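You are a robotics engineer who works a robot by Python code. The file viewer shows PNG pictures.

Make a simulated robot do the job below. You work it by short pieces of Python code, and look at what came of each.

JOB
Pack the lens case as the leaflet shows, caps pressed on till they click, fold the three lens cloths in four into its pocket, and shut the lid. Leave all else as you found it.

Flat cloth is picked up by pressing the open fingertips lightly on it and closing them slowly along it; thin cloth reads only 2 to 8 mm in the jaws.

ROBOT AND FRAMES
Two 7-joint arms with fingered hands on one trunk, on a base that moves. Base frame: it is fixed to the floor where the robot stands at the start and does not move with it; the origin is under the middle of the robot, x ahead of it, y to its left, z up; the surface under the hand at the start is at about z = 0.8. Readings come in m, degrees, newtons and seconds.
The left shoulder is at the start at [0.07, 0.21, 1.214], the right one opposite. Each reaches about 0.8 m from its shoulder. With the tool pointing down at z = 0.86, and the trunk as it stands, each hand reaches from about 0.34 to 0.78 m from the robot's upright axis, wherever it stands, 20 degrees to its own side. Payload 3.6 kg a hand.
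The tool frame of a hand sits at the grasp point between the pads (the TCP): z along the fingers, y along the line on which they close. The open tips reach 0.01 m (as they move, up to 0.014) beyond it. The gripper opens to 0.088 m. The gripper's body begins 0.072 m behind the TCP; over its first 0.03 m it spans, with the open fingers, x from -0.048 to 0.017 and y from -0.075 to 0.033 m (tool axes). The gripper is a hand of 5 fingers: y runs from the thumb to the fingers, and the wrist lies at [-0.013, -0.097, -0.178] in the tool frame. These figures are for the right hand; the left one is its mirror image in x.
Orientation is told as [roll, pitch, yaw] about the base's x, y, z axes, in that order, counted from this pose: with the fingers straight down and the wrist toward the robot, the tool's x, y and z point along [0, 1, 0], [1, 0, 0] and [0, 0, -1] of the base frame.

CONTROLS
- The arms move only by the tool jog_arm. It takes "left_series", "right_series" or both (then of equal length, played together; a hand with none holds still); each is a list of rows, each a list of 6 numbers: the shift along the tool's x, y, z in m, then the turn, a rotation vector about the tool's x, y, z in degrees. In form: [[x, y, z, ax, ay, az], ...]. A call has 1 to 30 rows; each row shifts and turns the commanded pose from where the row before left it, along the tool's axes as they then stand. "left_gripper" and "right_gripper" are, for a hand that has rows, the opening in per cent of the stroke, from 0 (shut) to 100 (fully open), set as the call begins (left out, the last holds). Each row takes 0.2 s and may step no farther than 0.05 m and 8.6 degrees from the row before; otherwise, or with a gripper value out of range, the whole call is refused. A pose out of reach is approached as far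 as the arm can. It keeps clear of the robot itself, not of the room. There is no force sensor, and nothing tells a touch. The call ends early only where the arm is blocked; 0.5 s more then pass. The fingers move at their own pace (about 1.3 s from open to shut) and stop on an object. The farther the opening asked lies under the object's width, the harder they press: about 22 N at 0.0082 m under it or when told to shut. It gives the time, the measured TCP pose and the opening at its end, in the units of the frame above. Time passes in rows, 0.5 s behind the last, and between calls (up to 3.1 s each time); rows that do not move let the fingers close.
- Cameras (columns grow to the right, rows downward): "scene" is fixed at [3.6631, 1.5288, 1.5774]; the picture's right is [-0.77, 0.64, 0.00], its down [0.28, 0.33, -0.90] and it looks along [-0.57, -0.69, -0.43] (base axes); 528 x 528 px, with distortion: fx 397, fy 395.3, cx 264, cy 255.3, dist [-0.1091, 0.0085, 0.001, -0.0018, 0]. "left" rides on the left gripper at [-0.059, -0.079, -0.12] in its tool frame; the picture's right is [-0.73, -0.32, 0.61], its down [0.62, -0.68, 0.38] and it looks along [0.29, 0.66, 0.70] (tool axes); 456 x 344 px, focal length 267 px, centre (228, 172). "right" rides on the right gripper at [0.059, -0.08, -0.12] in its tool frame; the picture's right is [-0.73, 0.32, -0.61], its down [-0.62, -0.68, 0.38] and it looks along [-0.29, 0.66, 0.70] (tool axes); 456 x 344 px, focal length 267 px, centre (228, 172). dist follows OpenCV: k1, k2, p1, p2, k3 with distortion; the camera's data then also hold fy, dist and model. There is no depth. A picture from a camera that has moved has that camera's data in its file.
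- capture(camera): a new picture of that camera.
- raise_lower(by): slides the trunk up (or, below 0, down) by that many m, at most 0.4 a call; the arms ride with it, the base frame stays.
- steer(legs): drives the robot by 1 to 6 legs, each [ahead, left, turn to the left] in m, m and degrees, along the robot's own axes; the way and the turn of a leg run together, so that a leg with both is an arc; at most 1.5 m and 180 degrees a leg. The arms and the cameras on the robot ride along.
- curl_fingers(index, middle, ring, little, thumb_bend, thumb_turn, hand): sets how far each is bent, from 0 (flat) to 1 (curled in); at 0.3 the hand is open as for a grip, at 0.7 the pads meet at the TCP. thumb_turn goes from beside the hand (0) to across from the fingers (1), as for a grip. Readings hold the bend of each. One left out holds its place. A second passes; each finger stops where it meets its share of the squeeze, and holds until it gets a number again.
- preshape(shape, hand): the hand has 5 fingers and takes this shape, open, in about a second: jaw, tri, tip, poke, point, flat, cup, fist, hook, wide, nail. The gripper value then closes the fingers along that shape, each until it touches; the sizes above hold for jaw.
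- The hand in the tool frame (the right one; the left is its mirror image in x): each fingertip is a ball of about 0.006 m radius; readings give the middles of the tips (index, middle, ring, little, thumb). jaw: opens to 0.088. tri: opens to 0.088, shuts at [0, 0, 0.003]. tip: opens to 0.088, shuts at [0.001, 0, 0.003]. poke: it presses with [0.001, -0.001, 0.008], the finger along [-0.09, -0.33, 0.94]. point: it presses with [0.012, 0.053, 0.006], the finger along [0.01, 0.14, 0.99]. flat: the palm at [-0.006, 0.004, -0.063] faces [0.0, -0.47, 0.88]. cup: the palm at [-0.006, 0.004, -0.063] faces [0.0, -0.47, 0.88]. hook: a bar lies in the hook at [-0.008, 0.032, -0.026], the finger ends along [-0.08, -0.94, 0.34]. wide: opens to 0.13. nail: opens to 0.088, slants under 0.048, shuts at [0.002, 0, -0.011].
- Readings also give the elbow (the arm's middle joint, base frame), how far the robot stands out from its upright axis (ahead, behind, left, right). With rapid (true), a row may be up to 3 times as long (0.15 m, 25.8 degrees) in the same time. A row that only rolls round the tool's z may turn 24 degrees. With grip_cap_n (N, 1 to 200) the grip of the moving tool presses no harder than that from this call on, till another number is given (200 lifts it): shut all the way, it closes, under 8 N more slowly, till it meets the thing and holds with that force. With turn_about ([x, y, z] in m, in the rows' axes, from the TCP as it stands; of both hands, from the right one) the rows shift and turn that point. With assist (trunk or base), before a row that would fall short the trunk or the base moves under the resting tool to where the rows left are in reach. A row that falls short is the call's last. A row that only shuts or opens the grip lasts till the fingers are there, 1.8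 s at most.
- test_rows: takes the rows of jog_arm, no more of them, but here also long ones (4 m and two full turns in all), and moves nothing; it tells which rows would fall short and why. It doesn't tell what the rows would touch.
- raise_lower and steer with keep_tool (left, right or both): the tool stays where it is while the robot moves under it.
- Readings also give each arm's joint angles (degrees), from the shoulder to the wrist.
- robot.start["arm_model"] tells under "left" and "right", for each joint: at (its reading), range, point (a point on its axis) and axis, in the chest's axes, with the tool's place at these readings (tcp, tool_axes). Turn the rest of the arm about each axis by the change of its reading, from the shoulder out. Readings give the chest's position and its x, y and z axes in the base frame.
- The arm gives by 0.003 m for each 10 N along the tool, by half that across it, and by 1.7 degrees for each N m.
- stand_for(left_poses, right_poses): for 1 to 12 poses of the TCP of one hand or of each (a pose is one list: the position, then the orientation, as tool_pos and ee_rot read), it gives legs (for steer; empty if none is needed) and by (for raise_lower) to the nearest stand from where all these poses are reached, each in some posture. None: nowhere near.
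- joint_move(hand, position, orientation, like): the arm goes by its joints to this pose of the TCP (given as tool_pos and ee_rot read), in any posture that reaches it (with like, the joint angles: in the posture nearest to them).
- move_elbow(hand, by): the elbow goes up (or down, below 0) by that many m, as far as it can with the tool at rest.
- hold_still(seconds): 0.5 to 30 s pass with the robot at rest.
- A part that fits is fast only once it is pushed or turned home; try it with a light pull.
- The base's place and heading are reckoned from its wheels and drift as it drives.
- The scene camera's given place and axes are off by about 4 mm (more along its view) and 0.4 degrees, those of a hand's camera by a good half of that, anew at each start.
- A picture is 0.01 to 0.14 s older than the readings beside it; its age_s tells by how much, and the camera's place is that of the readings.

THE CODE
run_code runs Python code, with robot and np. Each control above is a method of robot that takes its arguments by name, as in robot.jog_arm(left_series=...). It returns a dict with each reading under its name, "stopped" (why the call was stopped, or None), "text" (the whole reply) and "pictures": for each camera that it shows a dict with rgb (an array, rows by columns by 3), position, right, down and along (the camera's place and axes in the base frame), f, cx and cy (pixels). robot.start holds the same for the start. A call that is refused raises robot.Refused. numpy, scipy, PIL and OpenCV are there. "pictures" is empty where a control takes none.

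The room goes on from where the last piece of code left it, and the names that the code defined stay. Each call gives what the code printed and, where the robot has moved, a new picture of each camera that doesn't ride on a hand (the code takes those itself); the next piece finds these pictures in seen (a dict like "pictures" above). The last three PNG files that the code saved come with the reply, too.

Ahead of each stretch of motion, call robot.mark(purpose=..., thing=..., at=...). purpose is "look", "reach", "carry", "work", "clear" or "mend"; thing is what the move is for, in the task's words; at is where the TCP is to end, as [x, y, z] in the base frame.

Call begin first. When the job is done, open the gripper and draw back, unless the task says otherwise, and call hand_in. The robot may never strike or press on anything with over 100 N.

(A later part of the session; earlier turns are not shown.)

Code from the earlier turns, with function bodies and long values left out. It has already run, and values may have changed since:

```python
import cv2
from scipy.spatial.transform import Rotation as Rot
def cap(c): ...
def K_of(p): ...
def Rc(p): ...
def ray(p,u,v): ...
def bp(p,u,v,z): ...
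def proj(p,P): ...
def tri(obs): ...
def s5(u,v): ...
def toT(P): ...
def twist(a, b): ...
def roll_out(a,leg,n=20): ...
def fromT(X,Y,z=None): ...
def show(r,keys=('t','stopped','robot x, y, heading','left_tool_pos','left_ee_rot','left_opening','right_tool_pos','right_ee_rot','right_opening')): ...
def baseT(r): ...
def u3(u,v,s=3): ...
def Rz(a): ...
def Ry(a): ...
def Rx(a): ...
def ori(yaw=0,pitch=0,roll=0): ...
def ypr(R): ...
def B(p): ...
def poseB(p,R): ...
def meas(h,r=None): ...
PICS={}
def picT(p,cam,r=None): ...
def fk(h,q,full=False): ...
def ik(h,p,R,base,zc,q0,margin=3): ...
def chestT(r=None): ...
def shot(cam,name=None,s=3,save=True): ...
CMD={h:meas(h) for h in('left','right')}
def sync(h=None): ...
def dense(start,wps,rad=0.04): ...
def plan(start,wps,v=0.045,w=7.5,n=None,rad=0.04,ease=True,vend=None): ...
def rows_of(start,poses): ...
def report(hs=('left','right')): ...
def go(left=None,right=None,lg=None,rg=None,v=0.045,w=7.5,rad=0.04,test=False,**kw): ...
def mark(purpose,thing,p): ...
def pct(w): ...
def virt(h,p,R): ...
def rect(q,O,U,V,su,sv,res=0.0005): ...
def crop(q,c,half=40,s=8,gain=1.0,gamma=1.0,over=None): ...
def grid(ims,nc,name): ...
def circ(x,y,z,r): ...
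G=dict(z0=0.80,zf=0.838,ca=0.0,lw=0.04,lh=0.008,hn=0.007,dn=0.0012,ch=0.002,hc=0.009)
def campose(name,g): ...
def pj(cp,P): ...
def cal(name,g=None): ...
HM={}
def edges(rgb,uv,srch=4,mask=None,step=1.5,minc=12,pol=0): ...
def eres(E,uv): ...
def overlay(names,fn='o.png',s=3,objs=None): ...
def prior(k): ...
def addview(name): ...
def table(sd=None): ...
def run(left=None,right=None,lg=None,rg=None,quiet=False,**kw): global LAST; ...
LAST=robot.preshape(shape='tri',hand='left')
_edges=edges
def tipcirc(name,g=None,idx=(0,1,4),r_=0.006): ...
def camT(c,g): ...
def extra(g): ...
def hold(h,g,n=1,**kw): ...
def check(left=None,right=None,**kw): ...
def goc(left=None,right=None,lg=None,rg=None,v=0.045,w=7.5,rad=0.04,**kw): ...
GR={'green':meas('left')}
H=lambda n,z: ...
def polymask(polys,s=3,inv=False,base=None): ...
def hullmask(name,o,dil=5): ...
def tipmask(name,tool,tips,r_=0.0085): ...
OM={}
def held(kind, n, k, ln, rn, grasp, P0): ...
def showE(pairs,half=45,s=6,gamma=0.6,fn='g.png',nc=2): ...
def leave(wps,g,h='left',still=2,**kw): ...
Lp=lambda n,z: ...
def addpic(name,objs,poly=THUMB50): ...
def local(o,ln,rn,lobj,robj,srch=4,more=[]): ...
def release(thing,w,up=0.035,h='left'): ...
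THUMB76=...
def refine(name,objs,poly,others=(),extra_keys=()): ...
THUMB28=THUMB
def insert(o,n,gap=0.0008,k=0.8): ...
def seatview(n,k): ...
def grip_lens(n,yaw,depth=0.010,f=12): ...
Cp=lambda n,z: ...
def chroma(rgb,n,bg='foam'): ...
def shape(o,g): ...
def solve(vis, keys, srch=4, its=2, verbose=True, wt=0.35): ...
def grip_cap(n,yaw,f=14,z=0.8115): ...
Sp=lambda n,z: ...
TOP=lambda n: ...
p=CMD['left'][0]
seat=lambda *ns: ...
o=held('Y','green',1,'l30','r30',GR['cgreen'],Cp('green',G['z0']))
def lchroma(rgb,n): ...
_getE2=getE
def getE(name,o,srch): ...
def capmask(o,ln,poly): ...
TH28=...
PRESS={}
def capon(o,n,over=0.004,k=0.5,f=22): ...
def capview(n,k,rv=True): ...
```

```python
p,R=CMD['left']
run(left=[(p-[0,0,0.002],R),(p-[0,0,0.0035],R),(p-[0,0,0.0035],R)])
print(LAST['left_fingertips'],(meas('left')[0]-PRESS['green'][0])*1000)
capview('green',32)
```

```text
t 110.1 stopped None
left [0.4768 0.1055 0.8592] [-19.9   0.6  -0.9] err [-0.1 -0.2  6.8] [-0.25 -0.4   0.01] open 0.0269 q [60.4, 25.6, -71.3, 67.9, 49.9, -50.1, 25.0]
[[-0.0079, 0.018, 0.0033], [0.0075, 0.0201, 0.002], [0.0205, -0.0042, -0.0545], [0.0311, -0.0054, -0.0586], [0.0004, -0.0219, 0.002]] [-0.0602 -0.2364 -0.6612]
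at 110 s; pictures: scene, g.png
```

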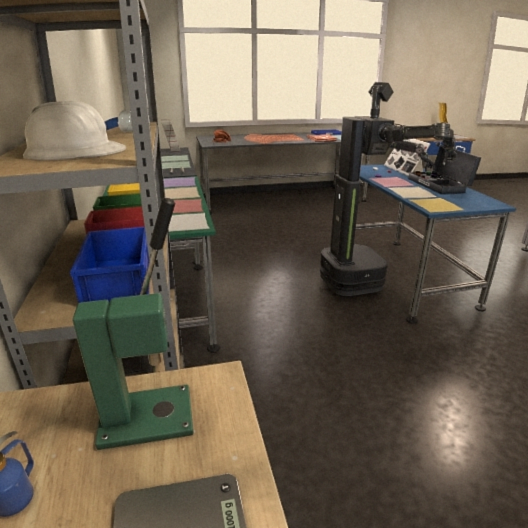

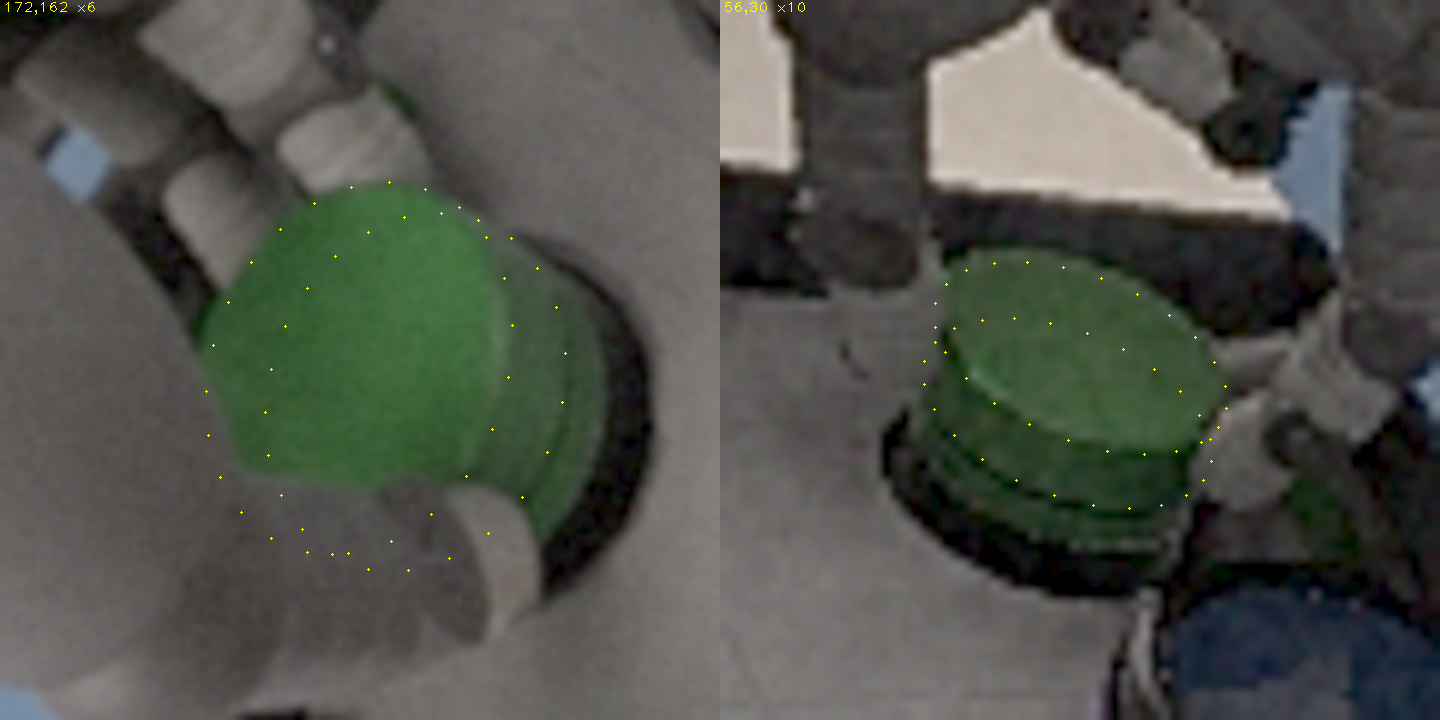

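```python
p,R=CMD['left']
run(left=[(p-[0,0,0.003],R),(p-[0,0,0.003],R)])
print(LAST['left_fingertips'],(meas('left')[0]-PRESS['green'][0])*1000)
capview('green',33)
```

```text
t 110.6 stopped None
left [0.4769 0.1054 0.8587] [-19.9   0.5  -0.9] err [-0.  -0.3  9.3] [-0.29 -0.49  0.01] open 0.027 q [60.3, 25.5, -71.3, 67.6, 49.8, -49.8, 24.9]
[[-0.0079, 0.018, 0.0033], [0.0075, 0.0201, 0.002], [0.0205, -0.0042, -0.0545], [0.0311, -0.0054, -0.0586], [0.0004, -0.0219, 0.002]] [-0.0154 -0.3258 -1.1612]
at 111 s; pictures: scene, g.png
```

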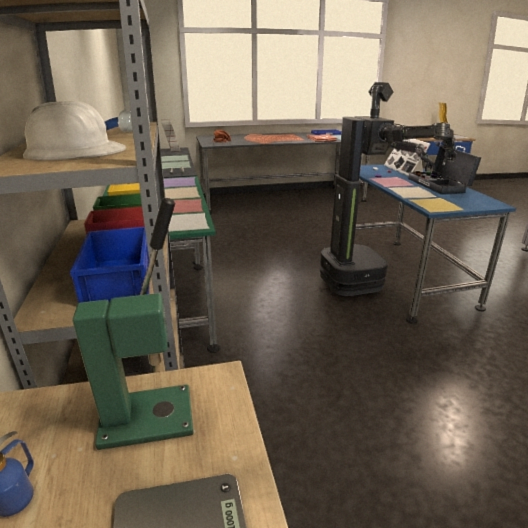

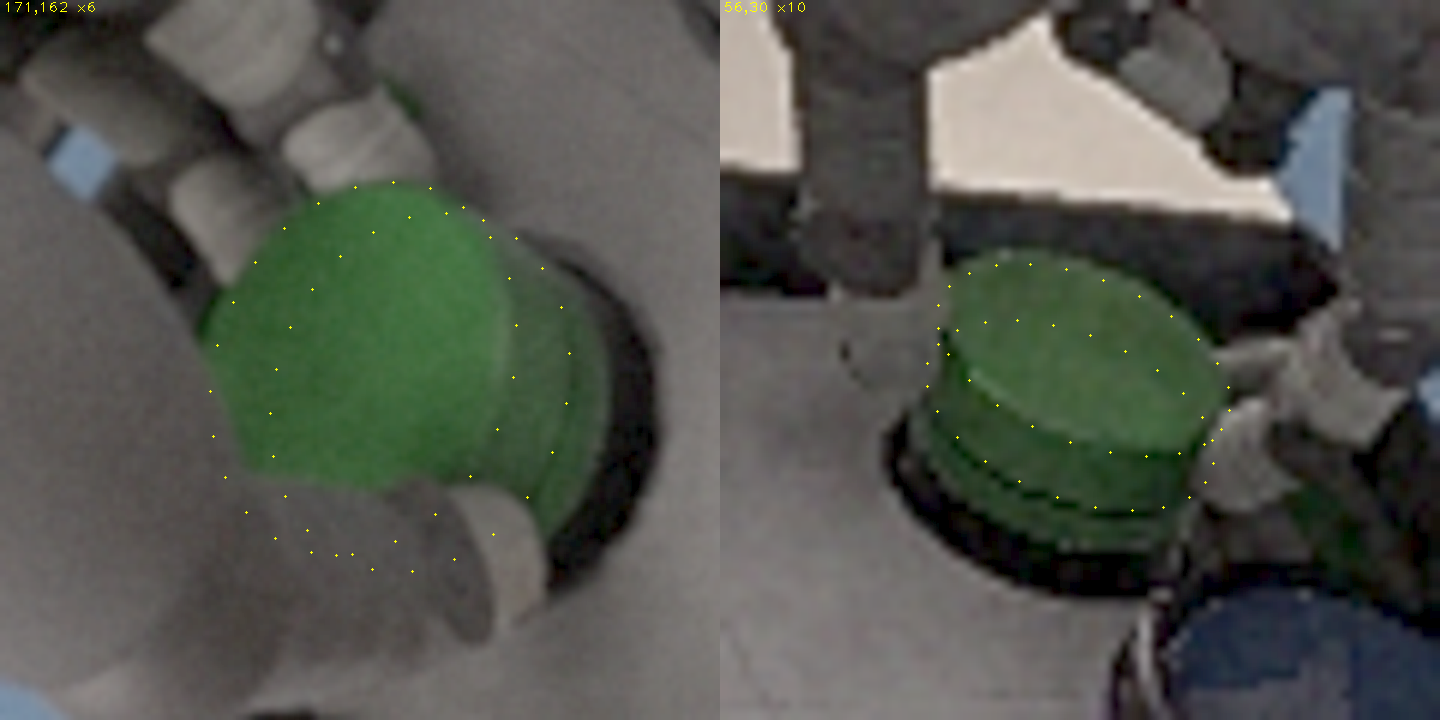

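```python
def pull(n,up=0.004):
    p,R=CMD['left'];q=np.array([p[0],p[1],PRESS[n][0][2]+up])
    run(left=[((p+q)/2,R),(q,R)])
    print(LAST['left_fingertips'],(meas('left')[0]-PRESS[n][0])*1000)
pull('green');capview('green',34)
```

```text
t 112.2 stopped None
left [0.4761 0.1061 0.8643] [-19.9   0.9  -0.9] err [-0.8  0.4  0.4] [-0.15 -0.12  0.01] open 0.027 q [60.6, 26.3, -71.0, 69.4, 49.9, -51.3, 25.5]
[[-0.0073, 0.0212, 0.0028], [0.0082, 0.0199, 0.0035], [0.0205, -0.0042, -0.0545], [0.0311, -0.0054, -0.0586], [-0.0016, -0.0219, 0.0022]] [-0.8209  0.3892  4.4388]
at 112 s; pictures: scene, g.png
```

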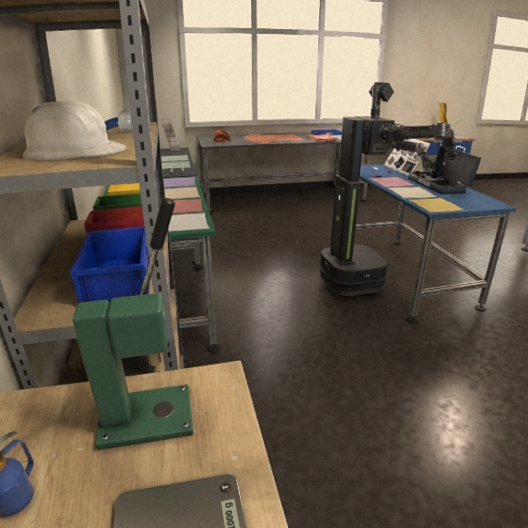

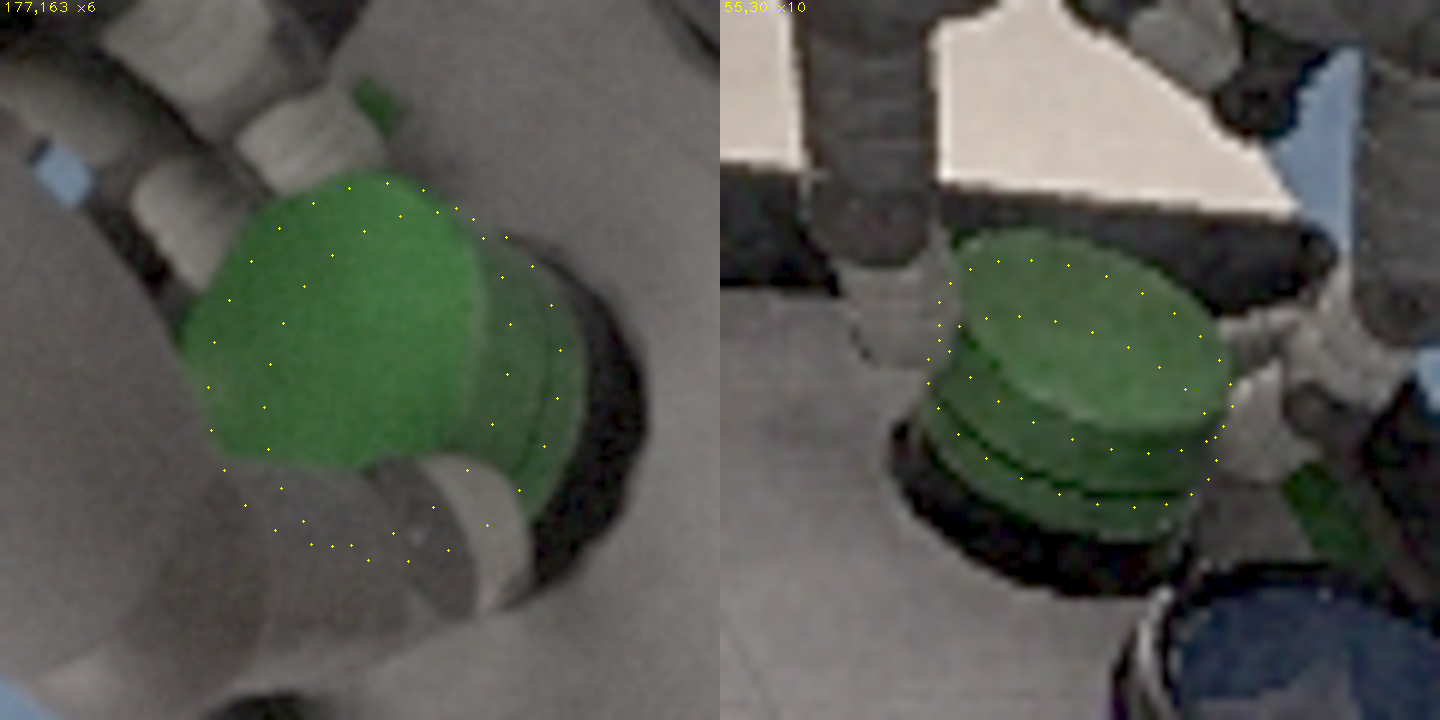

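```python
def setdown(n):
    p,R=CMD['left'];q=np.array([p[0],p[1],PRESS[n][0][2]-0.0005])
    run(left=[(q,R)])
setdown('green')
release('green cap',0.047,up=0.045)
l35=shot('left','l35',save=False)
mark('reach','red cap',Cp('red',0.812))
goc(left=[((0.42,0.14,0.915),ori(-12),0.04),(Cp('red',0.895),ori(5),0.035),(Cp('red',0.8115),ori(5))],lg=pct(0.052)) if False else None
goc(left=[((0.41,0.14,0.915),ori(-12),0.04),((0.31,0.27,0.9),ori(0),0.05),(Cp('red',0.87),ori(5),0.03),(Cp('red',0.835),ori(5))],lg=pct(0.052))
grip_cap('red',5)
l36=shot('left','l36',save=False);r36=shot('right','r36',save=False)
grid([crop(cal('l36'),Cp('red',0.81),60,6,gamma=0.7,over=[(shape('Cred',G)[::2],(255,255,0))]),crop(cal('l35'),Sp('green',0.855),60,6,gamma=0.6),crop(cal('r36'),Sp('green',0.855),36,10,gamma=0.6)],3,'g.png')
```

```text
t 113.0 stopped None
left [0.4764 0.1066 0.861 ] [-19.9   0.8  -0.9] err [-0.5  0.9  1.6] [-0.18 -0.21  0.01] open 0.0268 q [60.4, 26.0, -71.0, 68.7, 49.8, -50.7, 25.1]
t 115.1 stopped None
left [0.4759 0.1068 0.9049] [-19.9   0.9  -0.9] err [-0.4  0.2 -1.1] [ 0.03  0.09 -0.  ] open 0.0465 q [64.3, 28.2, -70.9, 73.9, 52.1, -55.9, 26.7]
t 118.2 stopped None
left [0.289  0.3821 0.8352] [ 4.8  0.3 -0.1] err [-0.7  0.1  0.2] [-0.13  0.29 -0.2 ] open 0.0517 q [37.4, 78.2, -68.9, 107.9, 34.9, -38.9, 59.6]
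t 119.2 stopped None
left [0.2901 0.3822 0.811 ] [ 5.2 -0.1  0.1] err [ 0.4  0.2 -0.5] [ 0.11 -0.09  0.2 ] open 0.0517 q [35.0, 75.6, -69.1, 104.7, 30.3, -37.1, 62.6]
t 121.3 stopped None
left [0.2899 0.3819 0.8111] [ 5.2 -0.1  0.1] err [ 0.2 -0.2 -0.4] [ 0.11 -0.09  0.2 ] open 0.0238 q [34.9, 75.6, -69.1, 104.8, 30.2, -37.1, 62.7]
[[-0.0063, 0.0173, 0.0031], [0.0082, 0.0159, 0.0035], [0.0215, -0.0055, -0.0509], [0.0303, -0.0069, -0.056], [0.0004, -0.0197, 0.002]]
at 121 s; pictures: scene
```

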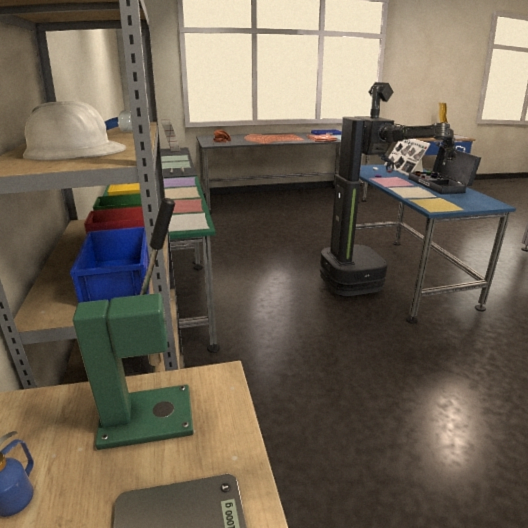

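View /workdir/runs/start0/g.png

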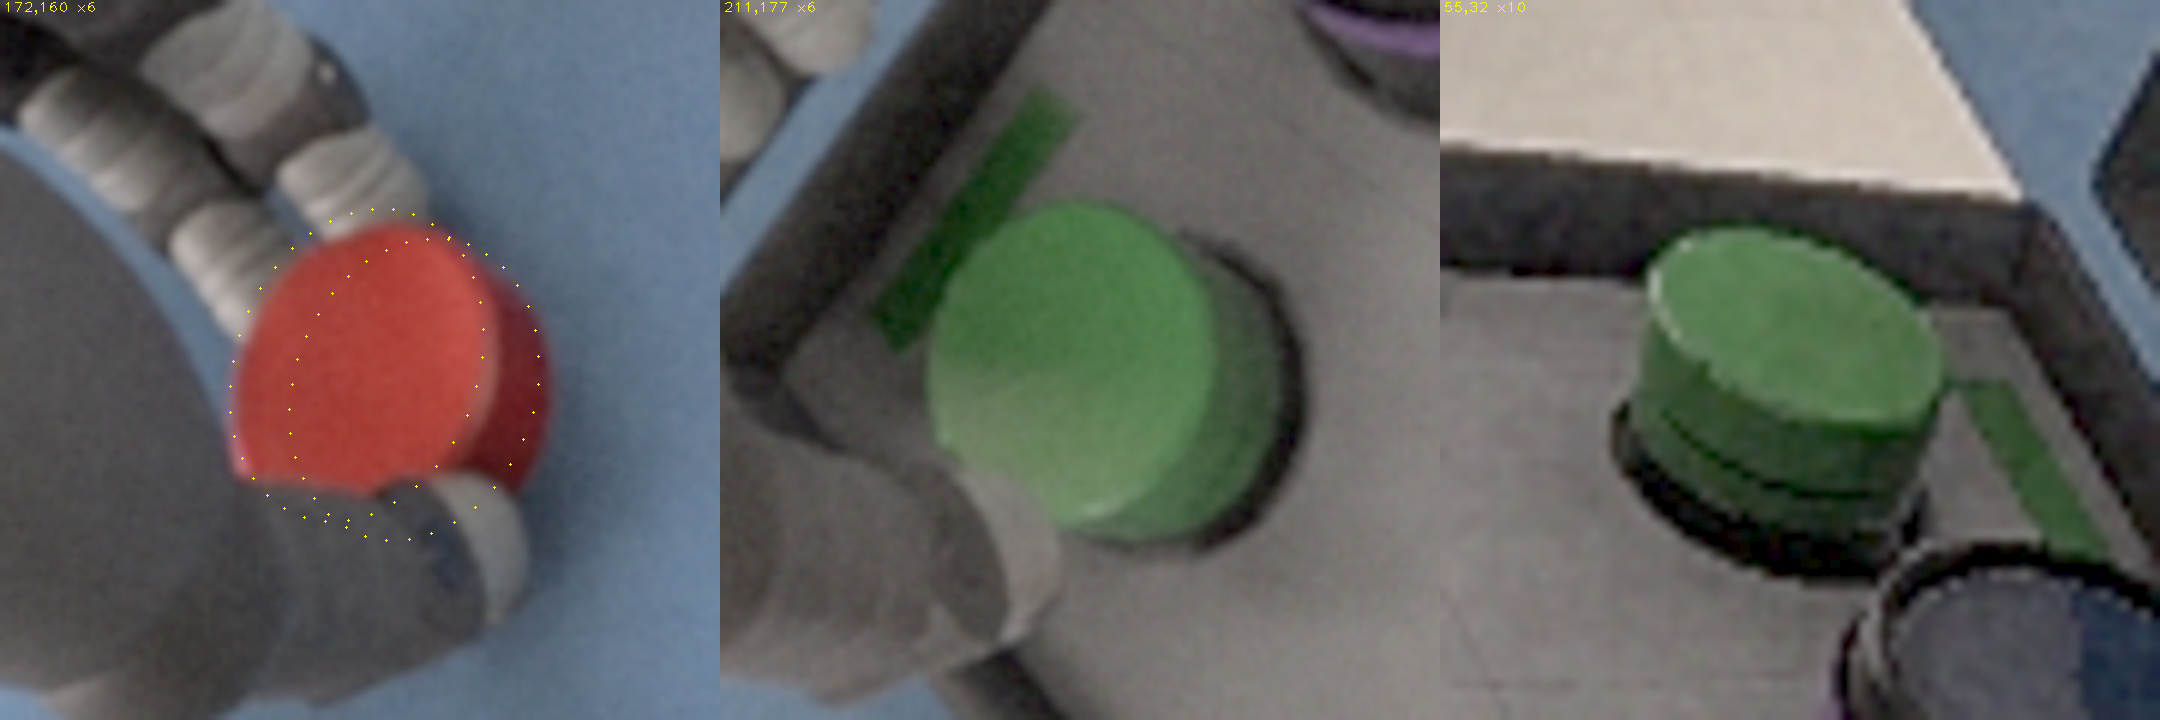

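```python
mark('carry','red cap',Sp('red',0.855))
sync('left');p=CMD['left'][0]
goc(left=[((p[0],p[1],0.895),ori(5),0.04),(Sp('red',0.91),ori(-20),0.03),(Sp('red',TOP('red')+0.031),ori(-20))])
print(LAST['left_fingertips'])
l37=shot('left','l37',save=False);r37=shot('right','r37',save=False)
TH24=[(0,480),(400,505),(500,530),(590,605),(618,660),(640,705),(700,712),(760,700),(790,745),(765,800),(700,840),(590,860),(380,775),(0,1032)]
o=held('Y','red',1,'l37','r37',GR['cred'],Cp('red',G['z0']));capmask(o,'l37',TH24)
vis=local(o,'l37','r37',seat('red','white','orange')+['Bred','Borange','Bwhite'],seat('red','white')+['Bred','Bwhite'],srch=4,more=['Sredx','Sredy'])
print(Sp('red',TOP('red')))
showE([('l37',[o]+seat('red')),('r37',[o]+seat('red'))],half=50,s=8)
```

```text
t 125.0 stopped None
left [0.3745 0.0341 0.8852] [-20.    0.   -0.1] err [0.9 0.5 0. ] [-0.09  0.03 -0.  ] open 0.0229 q [57.1, 29.2, -74.5, 98.2, 34.2, -66.2, 49.8]
[[-0.0073, 0.0152, 0.0035], [0.0073, 0.0158, 0.0033], [0.0206, -0.0037, -0.0549], [0.0313, -0.0041, -0.0588], [0.0004, -0.0197, 0.002]]
expected Yred1 [0.3743 0.0343 0.8762] [-0.1537  0.1624]
l37 Yred1:52/0.36 Tredu:28/0.11 Tredd:31/0.12 Swhite:33/0.29 Twhiteu:35/0.21 Twhited:35/0.08 Sorange:42/1.16 Torangeu:34/0.33 Toranged:35/0.94 Bred:12/0.12 Bwhite:18/1.22
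r37 Yred1:46/0.28 Sred:6/0.17 Tredu:26/0.17 Tredd:26/0.28 Swhite:31/0.09 Twhiteu:26/0.27 Twhited:26/0.14 Bred:45/0.11 Bwhite:39/0.14
Yred1 [371.2, 34.1, 875.7] [ 2.5 -2.7] sd [0.4, 0.3, 0.5, 25.3, 27.5]
l37 [-0.45, -0.61, -0.3, -1.0, 0.33, 0.44]
r37 [-0.09, 0.05, 0.02, -0.03, -0.01, 0.29]
(0.3734050524389045, 0.03333644774119858, 0.8541548192510254)
at 125 s; pictures: scene, g.png
```

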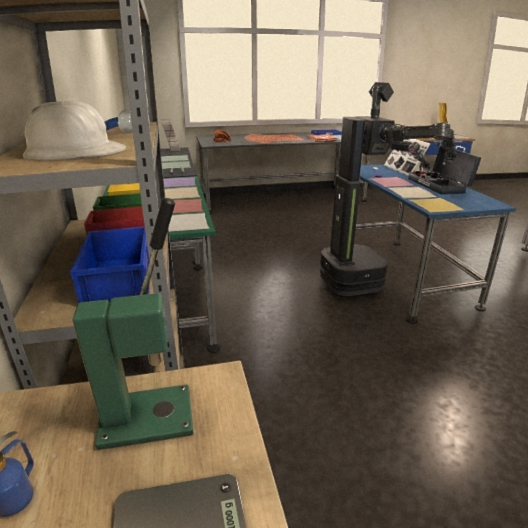

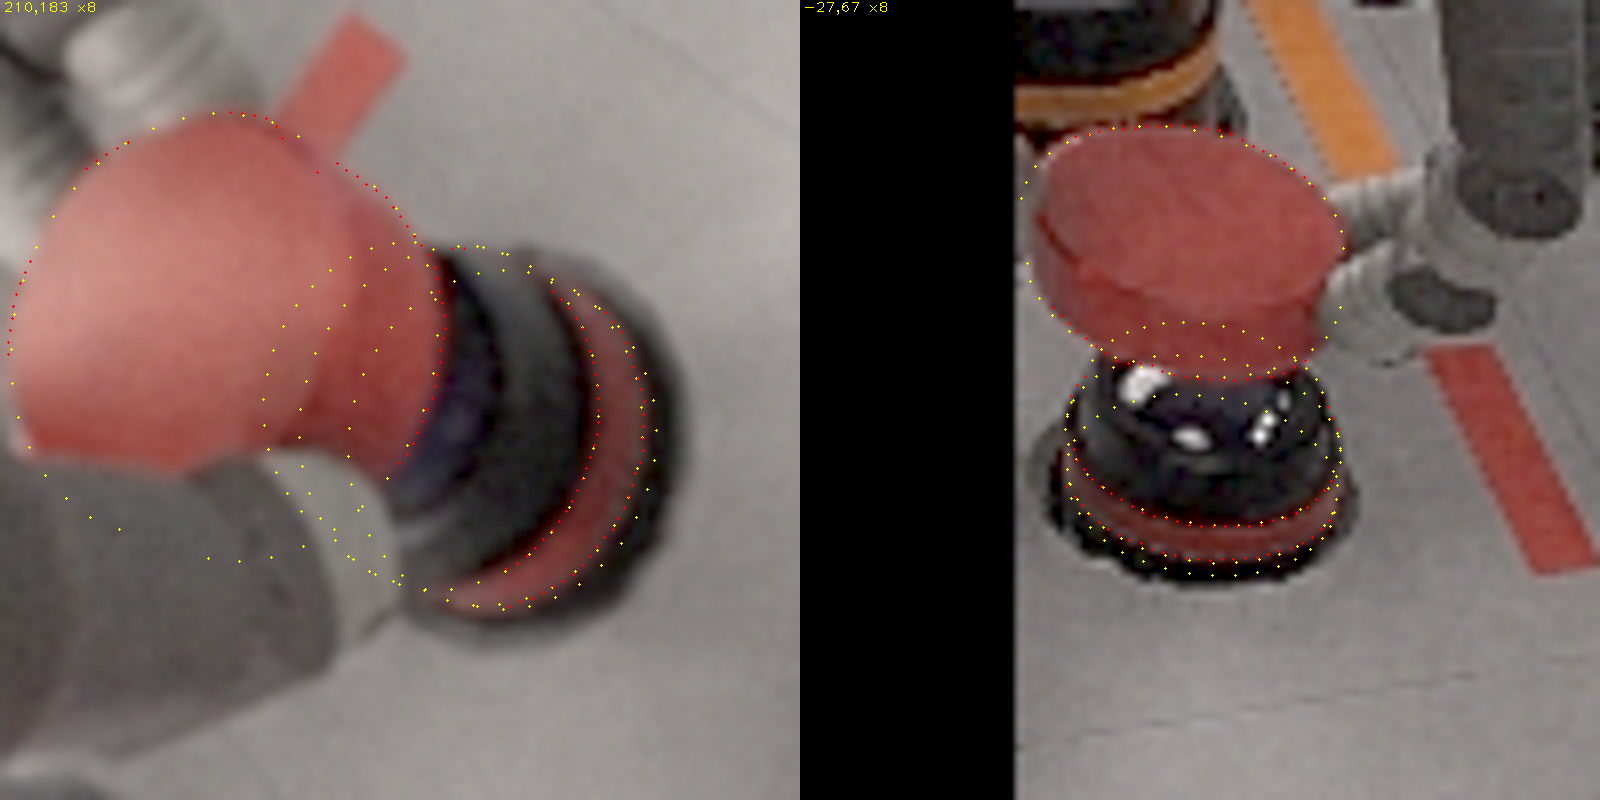

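```python
vis=local(o,'l37','r37',seat('red','white','orange')+['Bred','Borange'],seat('red','white','orange')+['Bred','Bwhite'],srch=4,more=['Sredx','Sredy','Sorangex','Sorangey'])
print(Sp('red',TOP('red')),Sp('orange',0))
assert np.hypot(G[o+'x']-0.3712,G[o+'y']-0.0341)<0.0012
capon(o,'red',over=0.009);capview('red',38)
```

```text
l37 Yred1:51/0.40 Tredu:28/0.14 Tredd:32/0.16 Swhite:33/0.32 Twhiteu:35/0.11 Twhited:35/0.11 Sorange:41/1.43 Torangeu:34/0.15 Toranged:35/0.47 Bred:13/0.11
r37 Yred1:46/0.25 Sred:6/0.10 Tredu:26/0.23 Tredd:26/0.20 Swhite:31/0.12 Twhiteu:26/0.21 Twhited:26/0.22 Sorange:8/0.28 Torangeu:17/0.22 Bred:45/0.12 Bwhite:39/0.10
Yred1 [371.5, 34.3, 875.7] [ 2.9 -3. ] sd [0.4, 0.3, 0.5, 26.4, 27.4]
l37 [-0.3, -0.42, -0.13, -0.17, 0.55, -0.37]
r37 [-0.03, 0.1, 0.03, 0.21, 0.06, -0.04]
(0.37360788075094725, 0.03354576172835007, 0.8541548192510254) (0.37418636108843023, 0.10791592301503138, 0)
t 127.1 stopped None
left [0.377  0.0328 0.8543] [-20.1   0.6  -1.9] err [ 0.2 -0.7  7.7] [-0.03 -0.3  -0.09] open 0.0205 q [54.3, 27.9, -74.7, 93.0, 33.9, -61.0, 48.3]
[[-0.0077, 0.0151, 0.0028], [0.0066, 0.0149, 0.0011], [0.0212, -0.0028, -0.0547], [0.0313, -0.0041, -0.0588], [0.0015, -0.02, 0.0024]] TCP above seated pose (mm): [ 0.1577 -0.7475 -1.2902]
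at 127 s; pictures: scene, g.png
```

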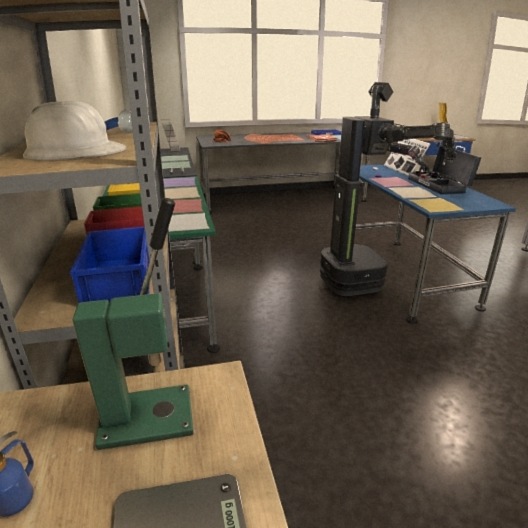

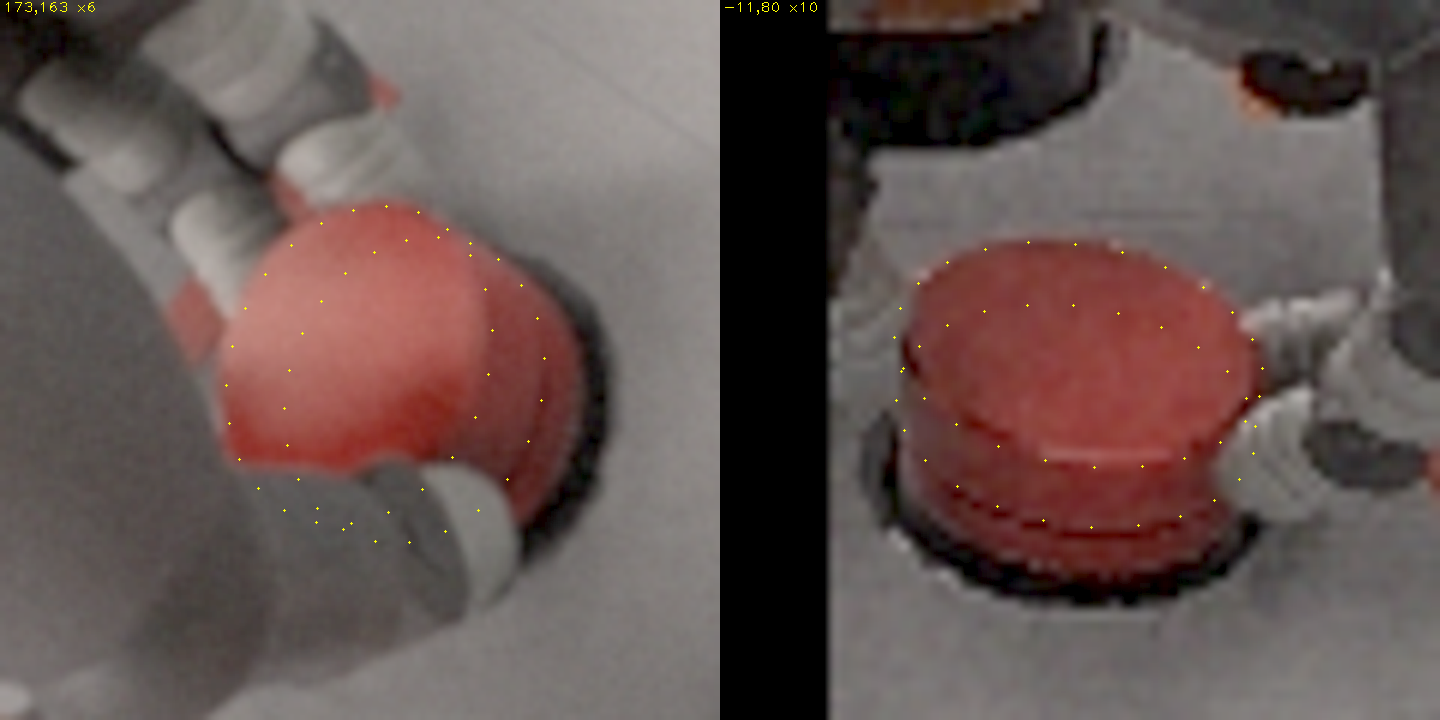

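```python
pull('red');capview('red',39)
```

```text
t 128.1 stopped None
left [0.3759 0.0332 0.8597] [-20.    1.   -1.9] err [-1.  -0.3  0.1] [0.11 0.07 0.01] open 0.0204 q [54.7, 28.3, -74.4, 94.3, 34.4, -62.4, 48.5]
[[-0.0087, 0.0162, 0.0021], [0.0076, 0.0148, 0.0028], [0.0212, -0.0028, -0.0547], [0.0313, -0.0041, -0.0588], [0.0, -0.021, 0.002]] [-0.9606 -0.301   4.1098]
at 128 s; pictures: scene, g.png
```

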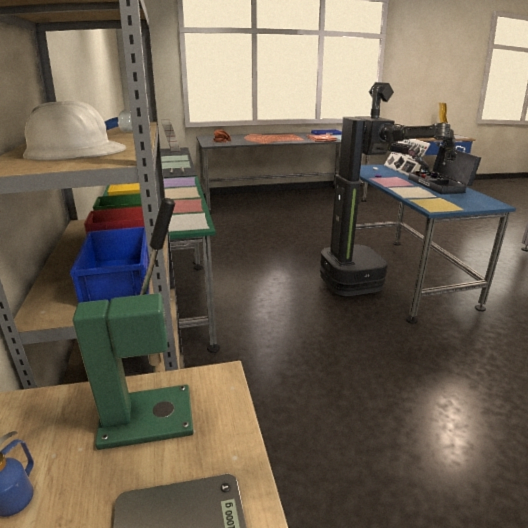

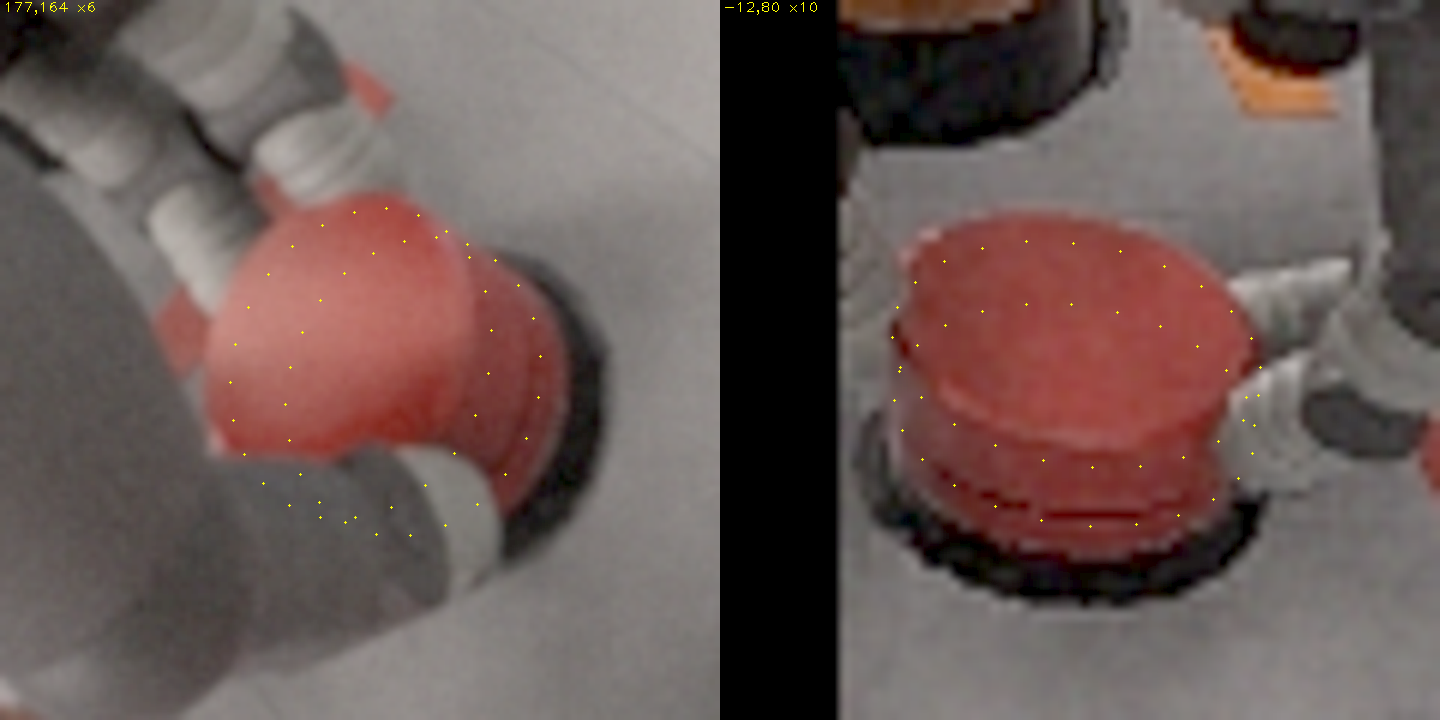

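```python
setdown('red')
release('red cap',0.042,up=0.04)
l40=shot('left','l40',save=False)
mark('reach','purple cap',Cp('purple',0.812))
goc(left=[((0.29,0.11,0.9),ori(-22),0.04),(Cp('purple',0.865),ori(-25),0.03),(Cp('purple',0.835),ori(-25))],lg=pct(0.076))
l41=shot('left','l41',save=False)
refine('l41',['Cpurple'],THUMB76)
grip_cap('purple',-25)
l42=shot('left','l42',save=False);r42=shot('right','r42',save=False)
grid([crop(cal('l42'),Cp('purple',0.81),75,4,gamma=0.7,over=[(shape('Cpurple',G)[::2],(255,255,0))]),crop(cal('l40'),Sp('red',0.855),50,6,gamma=0.6),crop(cal('r42'),Sp('red',0.855),30,10,gamma=0.6)],3,'g.png')
```

```text
t 128.8 stopped None
left [0.3763 0.0331 0.856 ] [-20.    1.   -1.9] err [-0.6 -0.4  0.9] [0.11 0.07 0.01] open 0.0204 q [54.4, 28.1, -74.5, 93.7, 34.1, -61.9, 48.4]
t 130.9 stopped None
left [0.3768 0.0331 0.895 ] [-19.9   1.   -1.8] err [ 0.4  0.  -1. ] [ 0.09 -0.03  0.1 ] open 0.0423 q [58.3, 29.3, -73.7, 97.7, 37.8, -66.3, 48.9]
t 134.3 stopped None
left [0.1209 0.2708 0.8337] [-25.1   0.    0.2] err [ 1.1 -0.3 -1.3] [ 0.18 -0.08 -0.1 ] open 0.0754 q [26.2, 90.9, -81.1, 137.3, 1.0, -31.8, 68.7]
r2 Cpurple:36/0.15
l19 Cpurple:20/0.50
l23 Cpurple:150/0.17
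l41 Cpurple:126/0.30
{'Cpurplex': (119.8, 0.1), 'Cpurpley': (271.2, 0.1), 'Cpurpler': (27.4, 0.1), 'vl41_0': (0.2, 0.3), 'vl41_1': (-0.5, 0.2), 'vl41_2': (-0.0, 0.3), 'vl41_3': (-0.5, 0.9), 'vl41_4': (-0.2, 0.9), 'vl41_5': (-0.3, 1.0)}
t 135.3 stopped None
left [0.1192 0.2716 0.8113] [-25.1   0.    0.2] err [-0.6  0.4 -0.2] [ 0.18 -0.08 -0.1 ] open 0.0754 q [24.4, 87.9, -82.3, 133.8, -4.1, -31.2, 72.0]
t 137.5 stopped None
left [0.1189 0.2711 0.8119] [-25.1   0.    0.2] err [-1.  -0.1  0.4] [ 0.18 -0.08 -0.1 ] open 0.0458 q [24.4, 88.0, -82.3, 134.0, -4.2, -31.3, 72.0]
[[-0.0075, 0.0289, 0.0031], [0.0063, 0.0301, 0.0033], [0.0212, -0.0057, -0.053], [0.0296, -0.0065, -0.0585], [-0.0003, -0.031, 0.0021]]
at 138 s; pictures: scene, g.png
```

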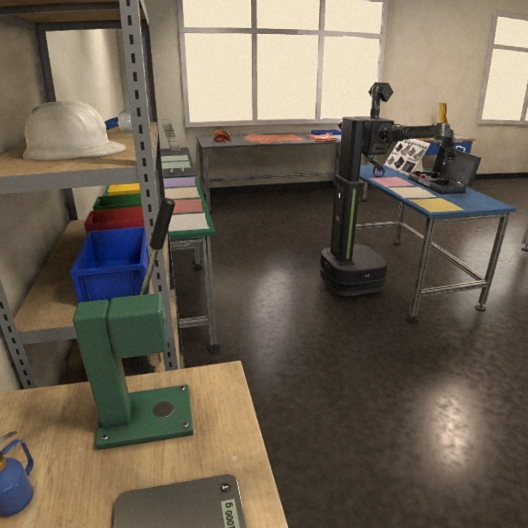

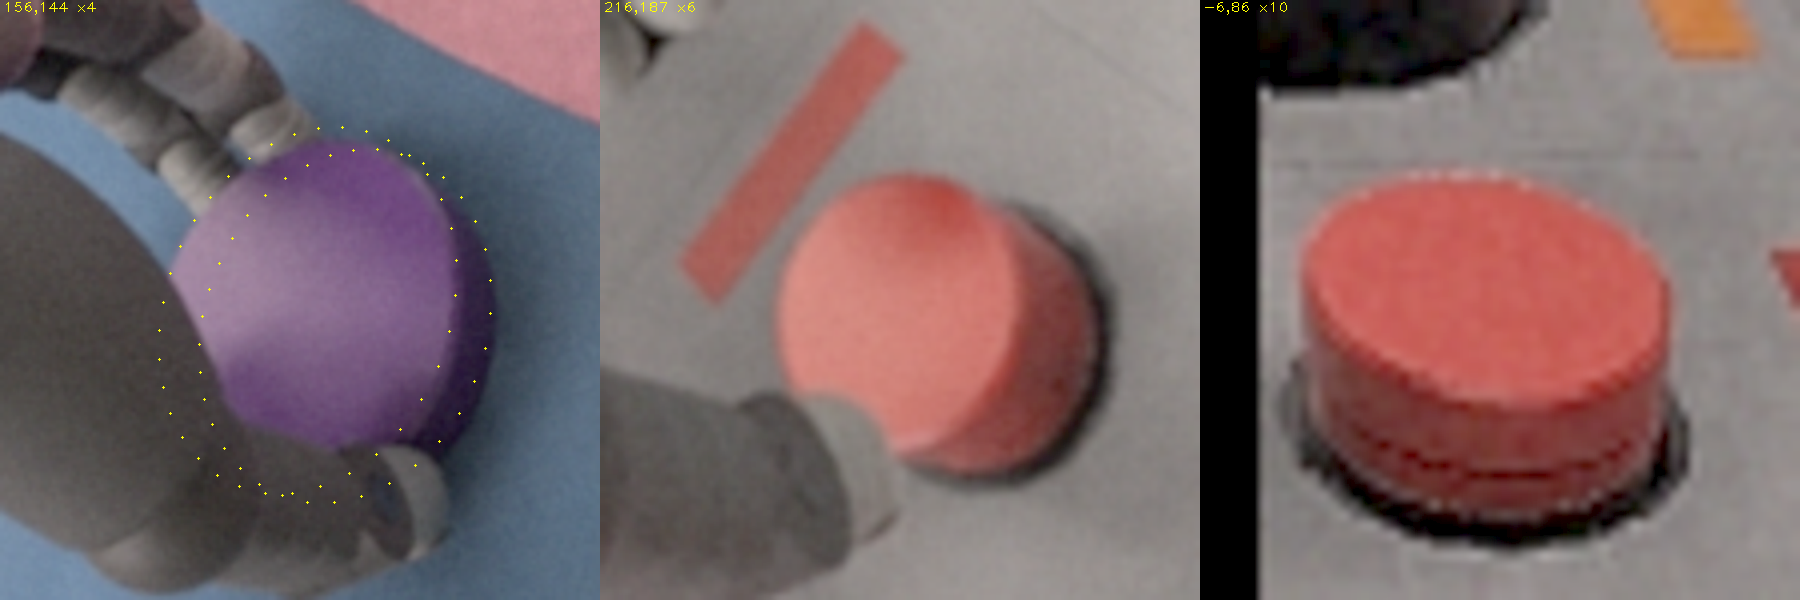

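```python
mark('carry','purple cap',Sp('purple',0.875))
sync('left');p=CMD['left'][0]
goc(left=[((p[0]+0.005,p[1]-0.003,0.86),ori(-25),0.03),((0.3,0.14,0.915),ori(-25),0.06),(Sp('purple',0.922),ori(-25),0.017),(Sp('purple',TOP('purple')+0.031),ori(-25))])
print(LAST['left_fingertips'])
l43=shot('left','l43');r43=shot('right','r43',save=False)
TH46=[(0,480),(400,505),(500,530),(590,605),(625,665),(650,738),(720,762),(780,765),(815,810),(805,862),(700,900),(570,892),(380,775),(0,1032)]
def shifted(gr,P): return np.array(P)+gr[1]@[0,-0.002,0]
o=held('Y','purple',1,'l43','r43',GR['cpurple'],shifted(GR['cpurple'],Cp('purple',G['z0'])));capmask(o,'l43',TH46)
vis=local(o,'l43','r43',seat('purple','white')+['Bred'],seat('purple','white')+['Bred','Borange','Bwhite'],srch=4,more=['Spurplex','Spurpley'])
print(Sp('purple',TOP('purple')))
showE([('l43',[o]+seat('purple')),('r43',[o]+seat('purple'))],half=65,s=6)
```

```text
t 141.3 stopped None
left [0.474  0.0319 0.9055] [-24.9   0.   -0.4] err [1.1 1.6 0.4] [-0.36  0.17  0.1 ] open 0.0458 q [65.1, 19.1, -72.0, 70.0, 49.3, -56.0, 26.9]
[[-0.0085, 0.0295, 0.0031], [0.0063, 0.0301, 0.0033], [0.0212, -0.0044, -0.055], [0.0305, -0.0052, -0.0593], [0.0, -0.0313, 0.0025]]
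expected Ypurple1 [0.4731 0.0327 0.8957] [-0.5442  0.2526]
l43 Ypurple1:93/0.25 Tpurpleu:59/0.20 Tpurpled:60/0.17 Swhite:55/0.12 Twhiteu:48/0.11 Twhited:47/0.14 Bred:115/0.21
r43 Ypurple1:72/0.18 Tpurpleu:35/0.21 Tpurpled:34/0.12 Swhite:31/0.12 Twhiteu:26/0.20 Twhited:26/0.23 Bred:46/0.07 Borange:42/0.19 Bwhite:39/0.09
Ypurple1 [473.8, 34.1, 895.3] [ 1.7 -3.7] sd [0.3, 0.2, 0.4, 13.4, 11.9]
l43 [0.21, -0.36, 0.04, -0.36, -0.28, -0.17]
r43 [-0.01, 0.1, 0.02, 0.13, -0.0, 0.05]
(0.4726585156571189, 0.030261229290141377, 0.8741184171552825)
at 141 s; pictures: scene, left.png, g.png
```

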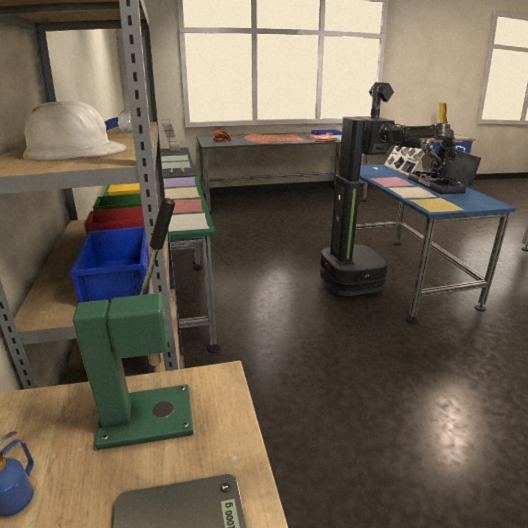

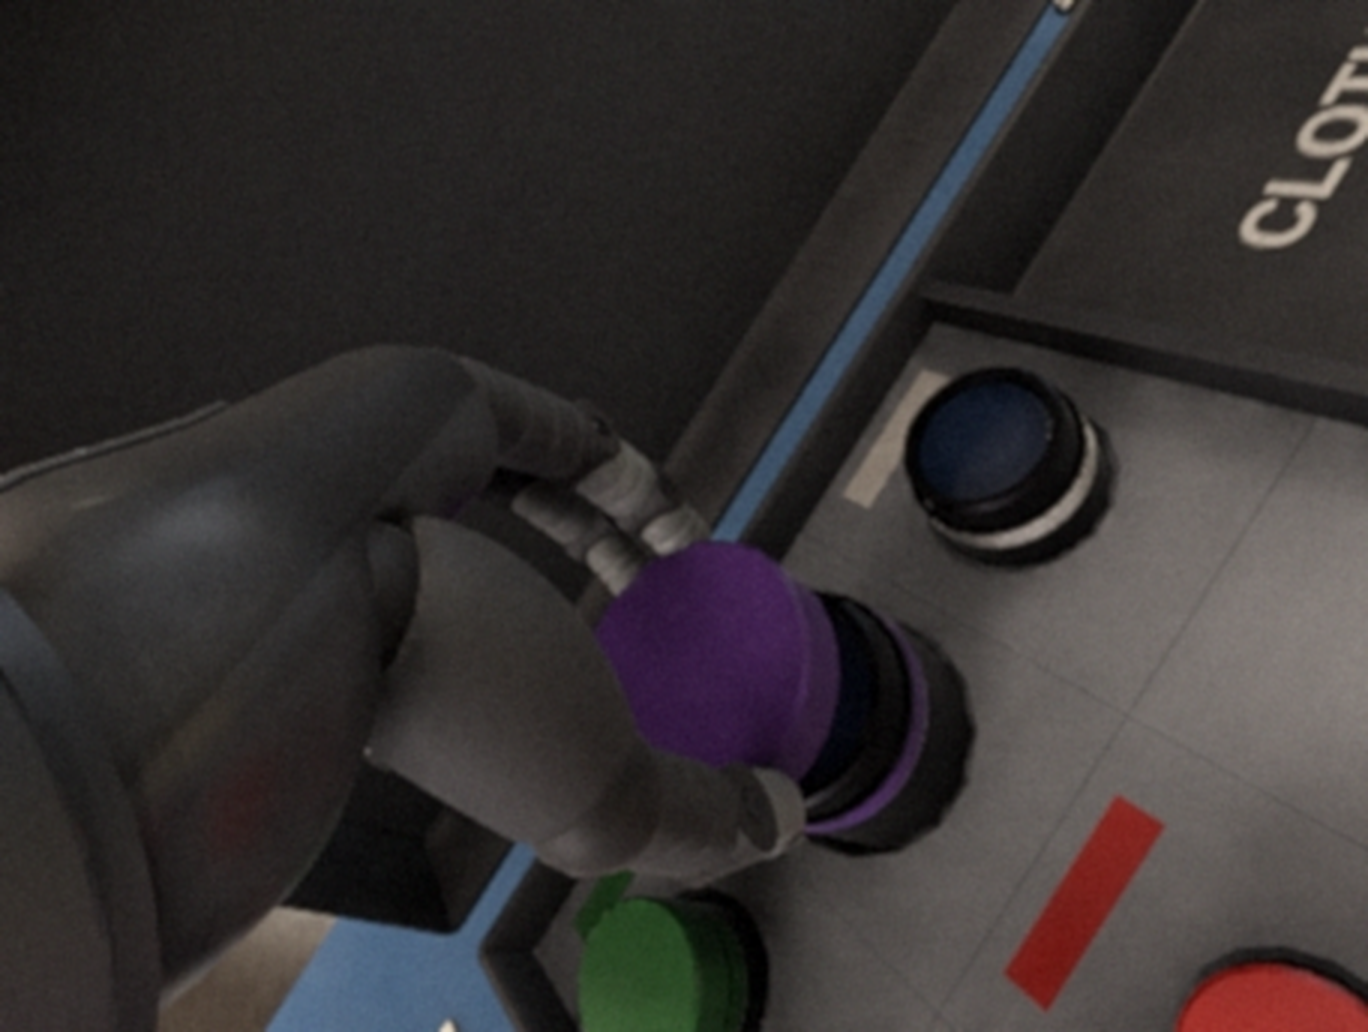

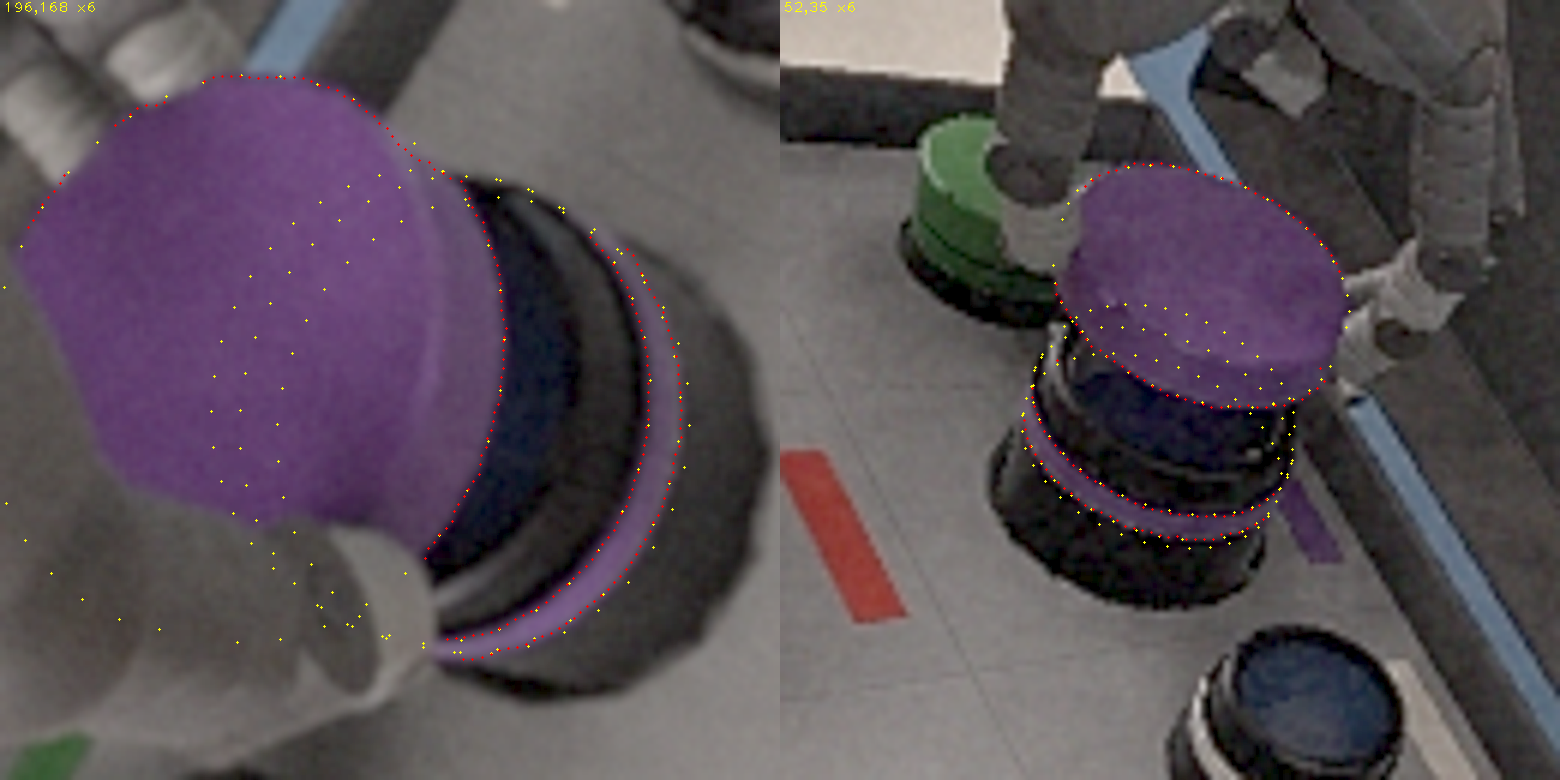

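```python
capon(o,'purple',over=0.009,k=0.8);capview('purple',44)
```

```text
t 143.4 stopped None
left [0.4734 0.0282 0.8753] [-24.9   1.3  -2.8] err [ 0.1 -0.1  7.9] [-0.23 -0.74  0.04] open 0.0419 q [63.7, 16.7, -73.4, 63.3, 52.9, -51.5, 23.8]
[[-0.0072, 0.0281, 0.0025], [0.0063, 0.0301, 0.0033], [0.0212, -0.0044, -0.055], [0.0305, -0.0052, -0.0593], [0.0004, -0.0302, 0.0018]] TCP above seated pose (mm): [ 0.0712 -0.1451 -1.0869]
at 143 s; pictures: scene, g.png
```

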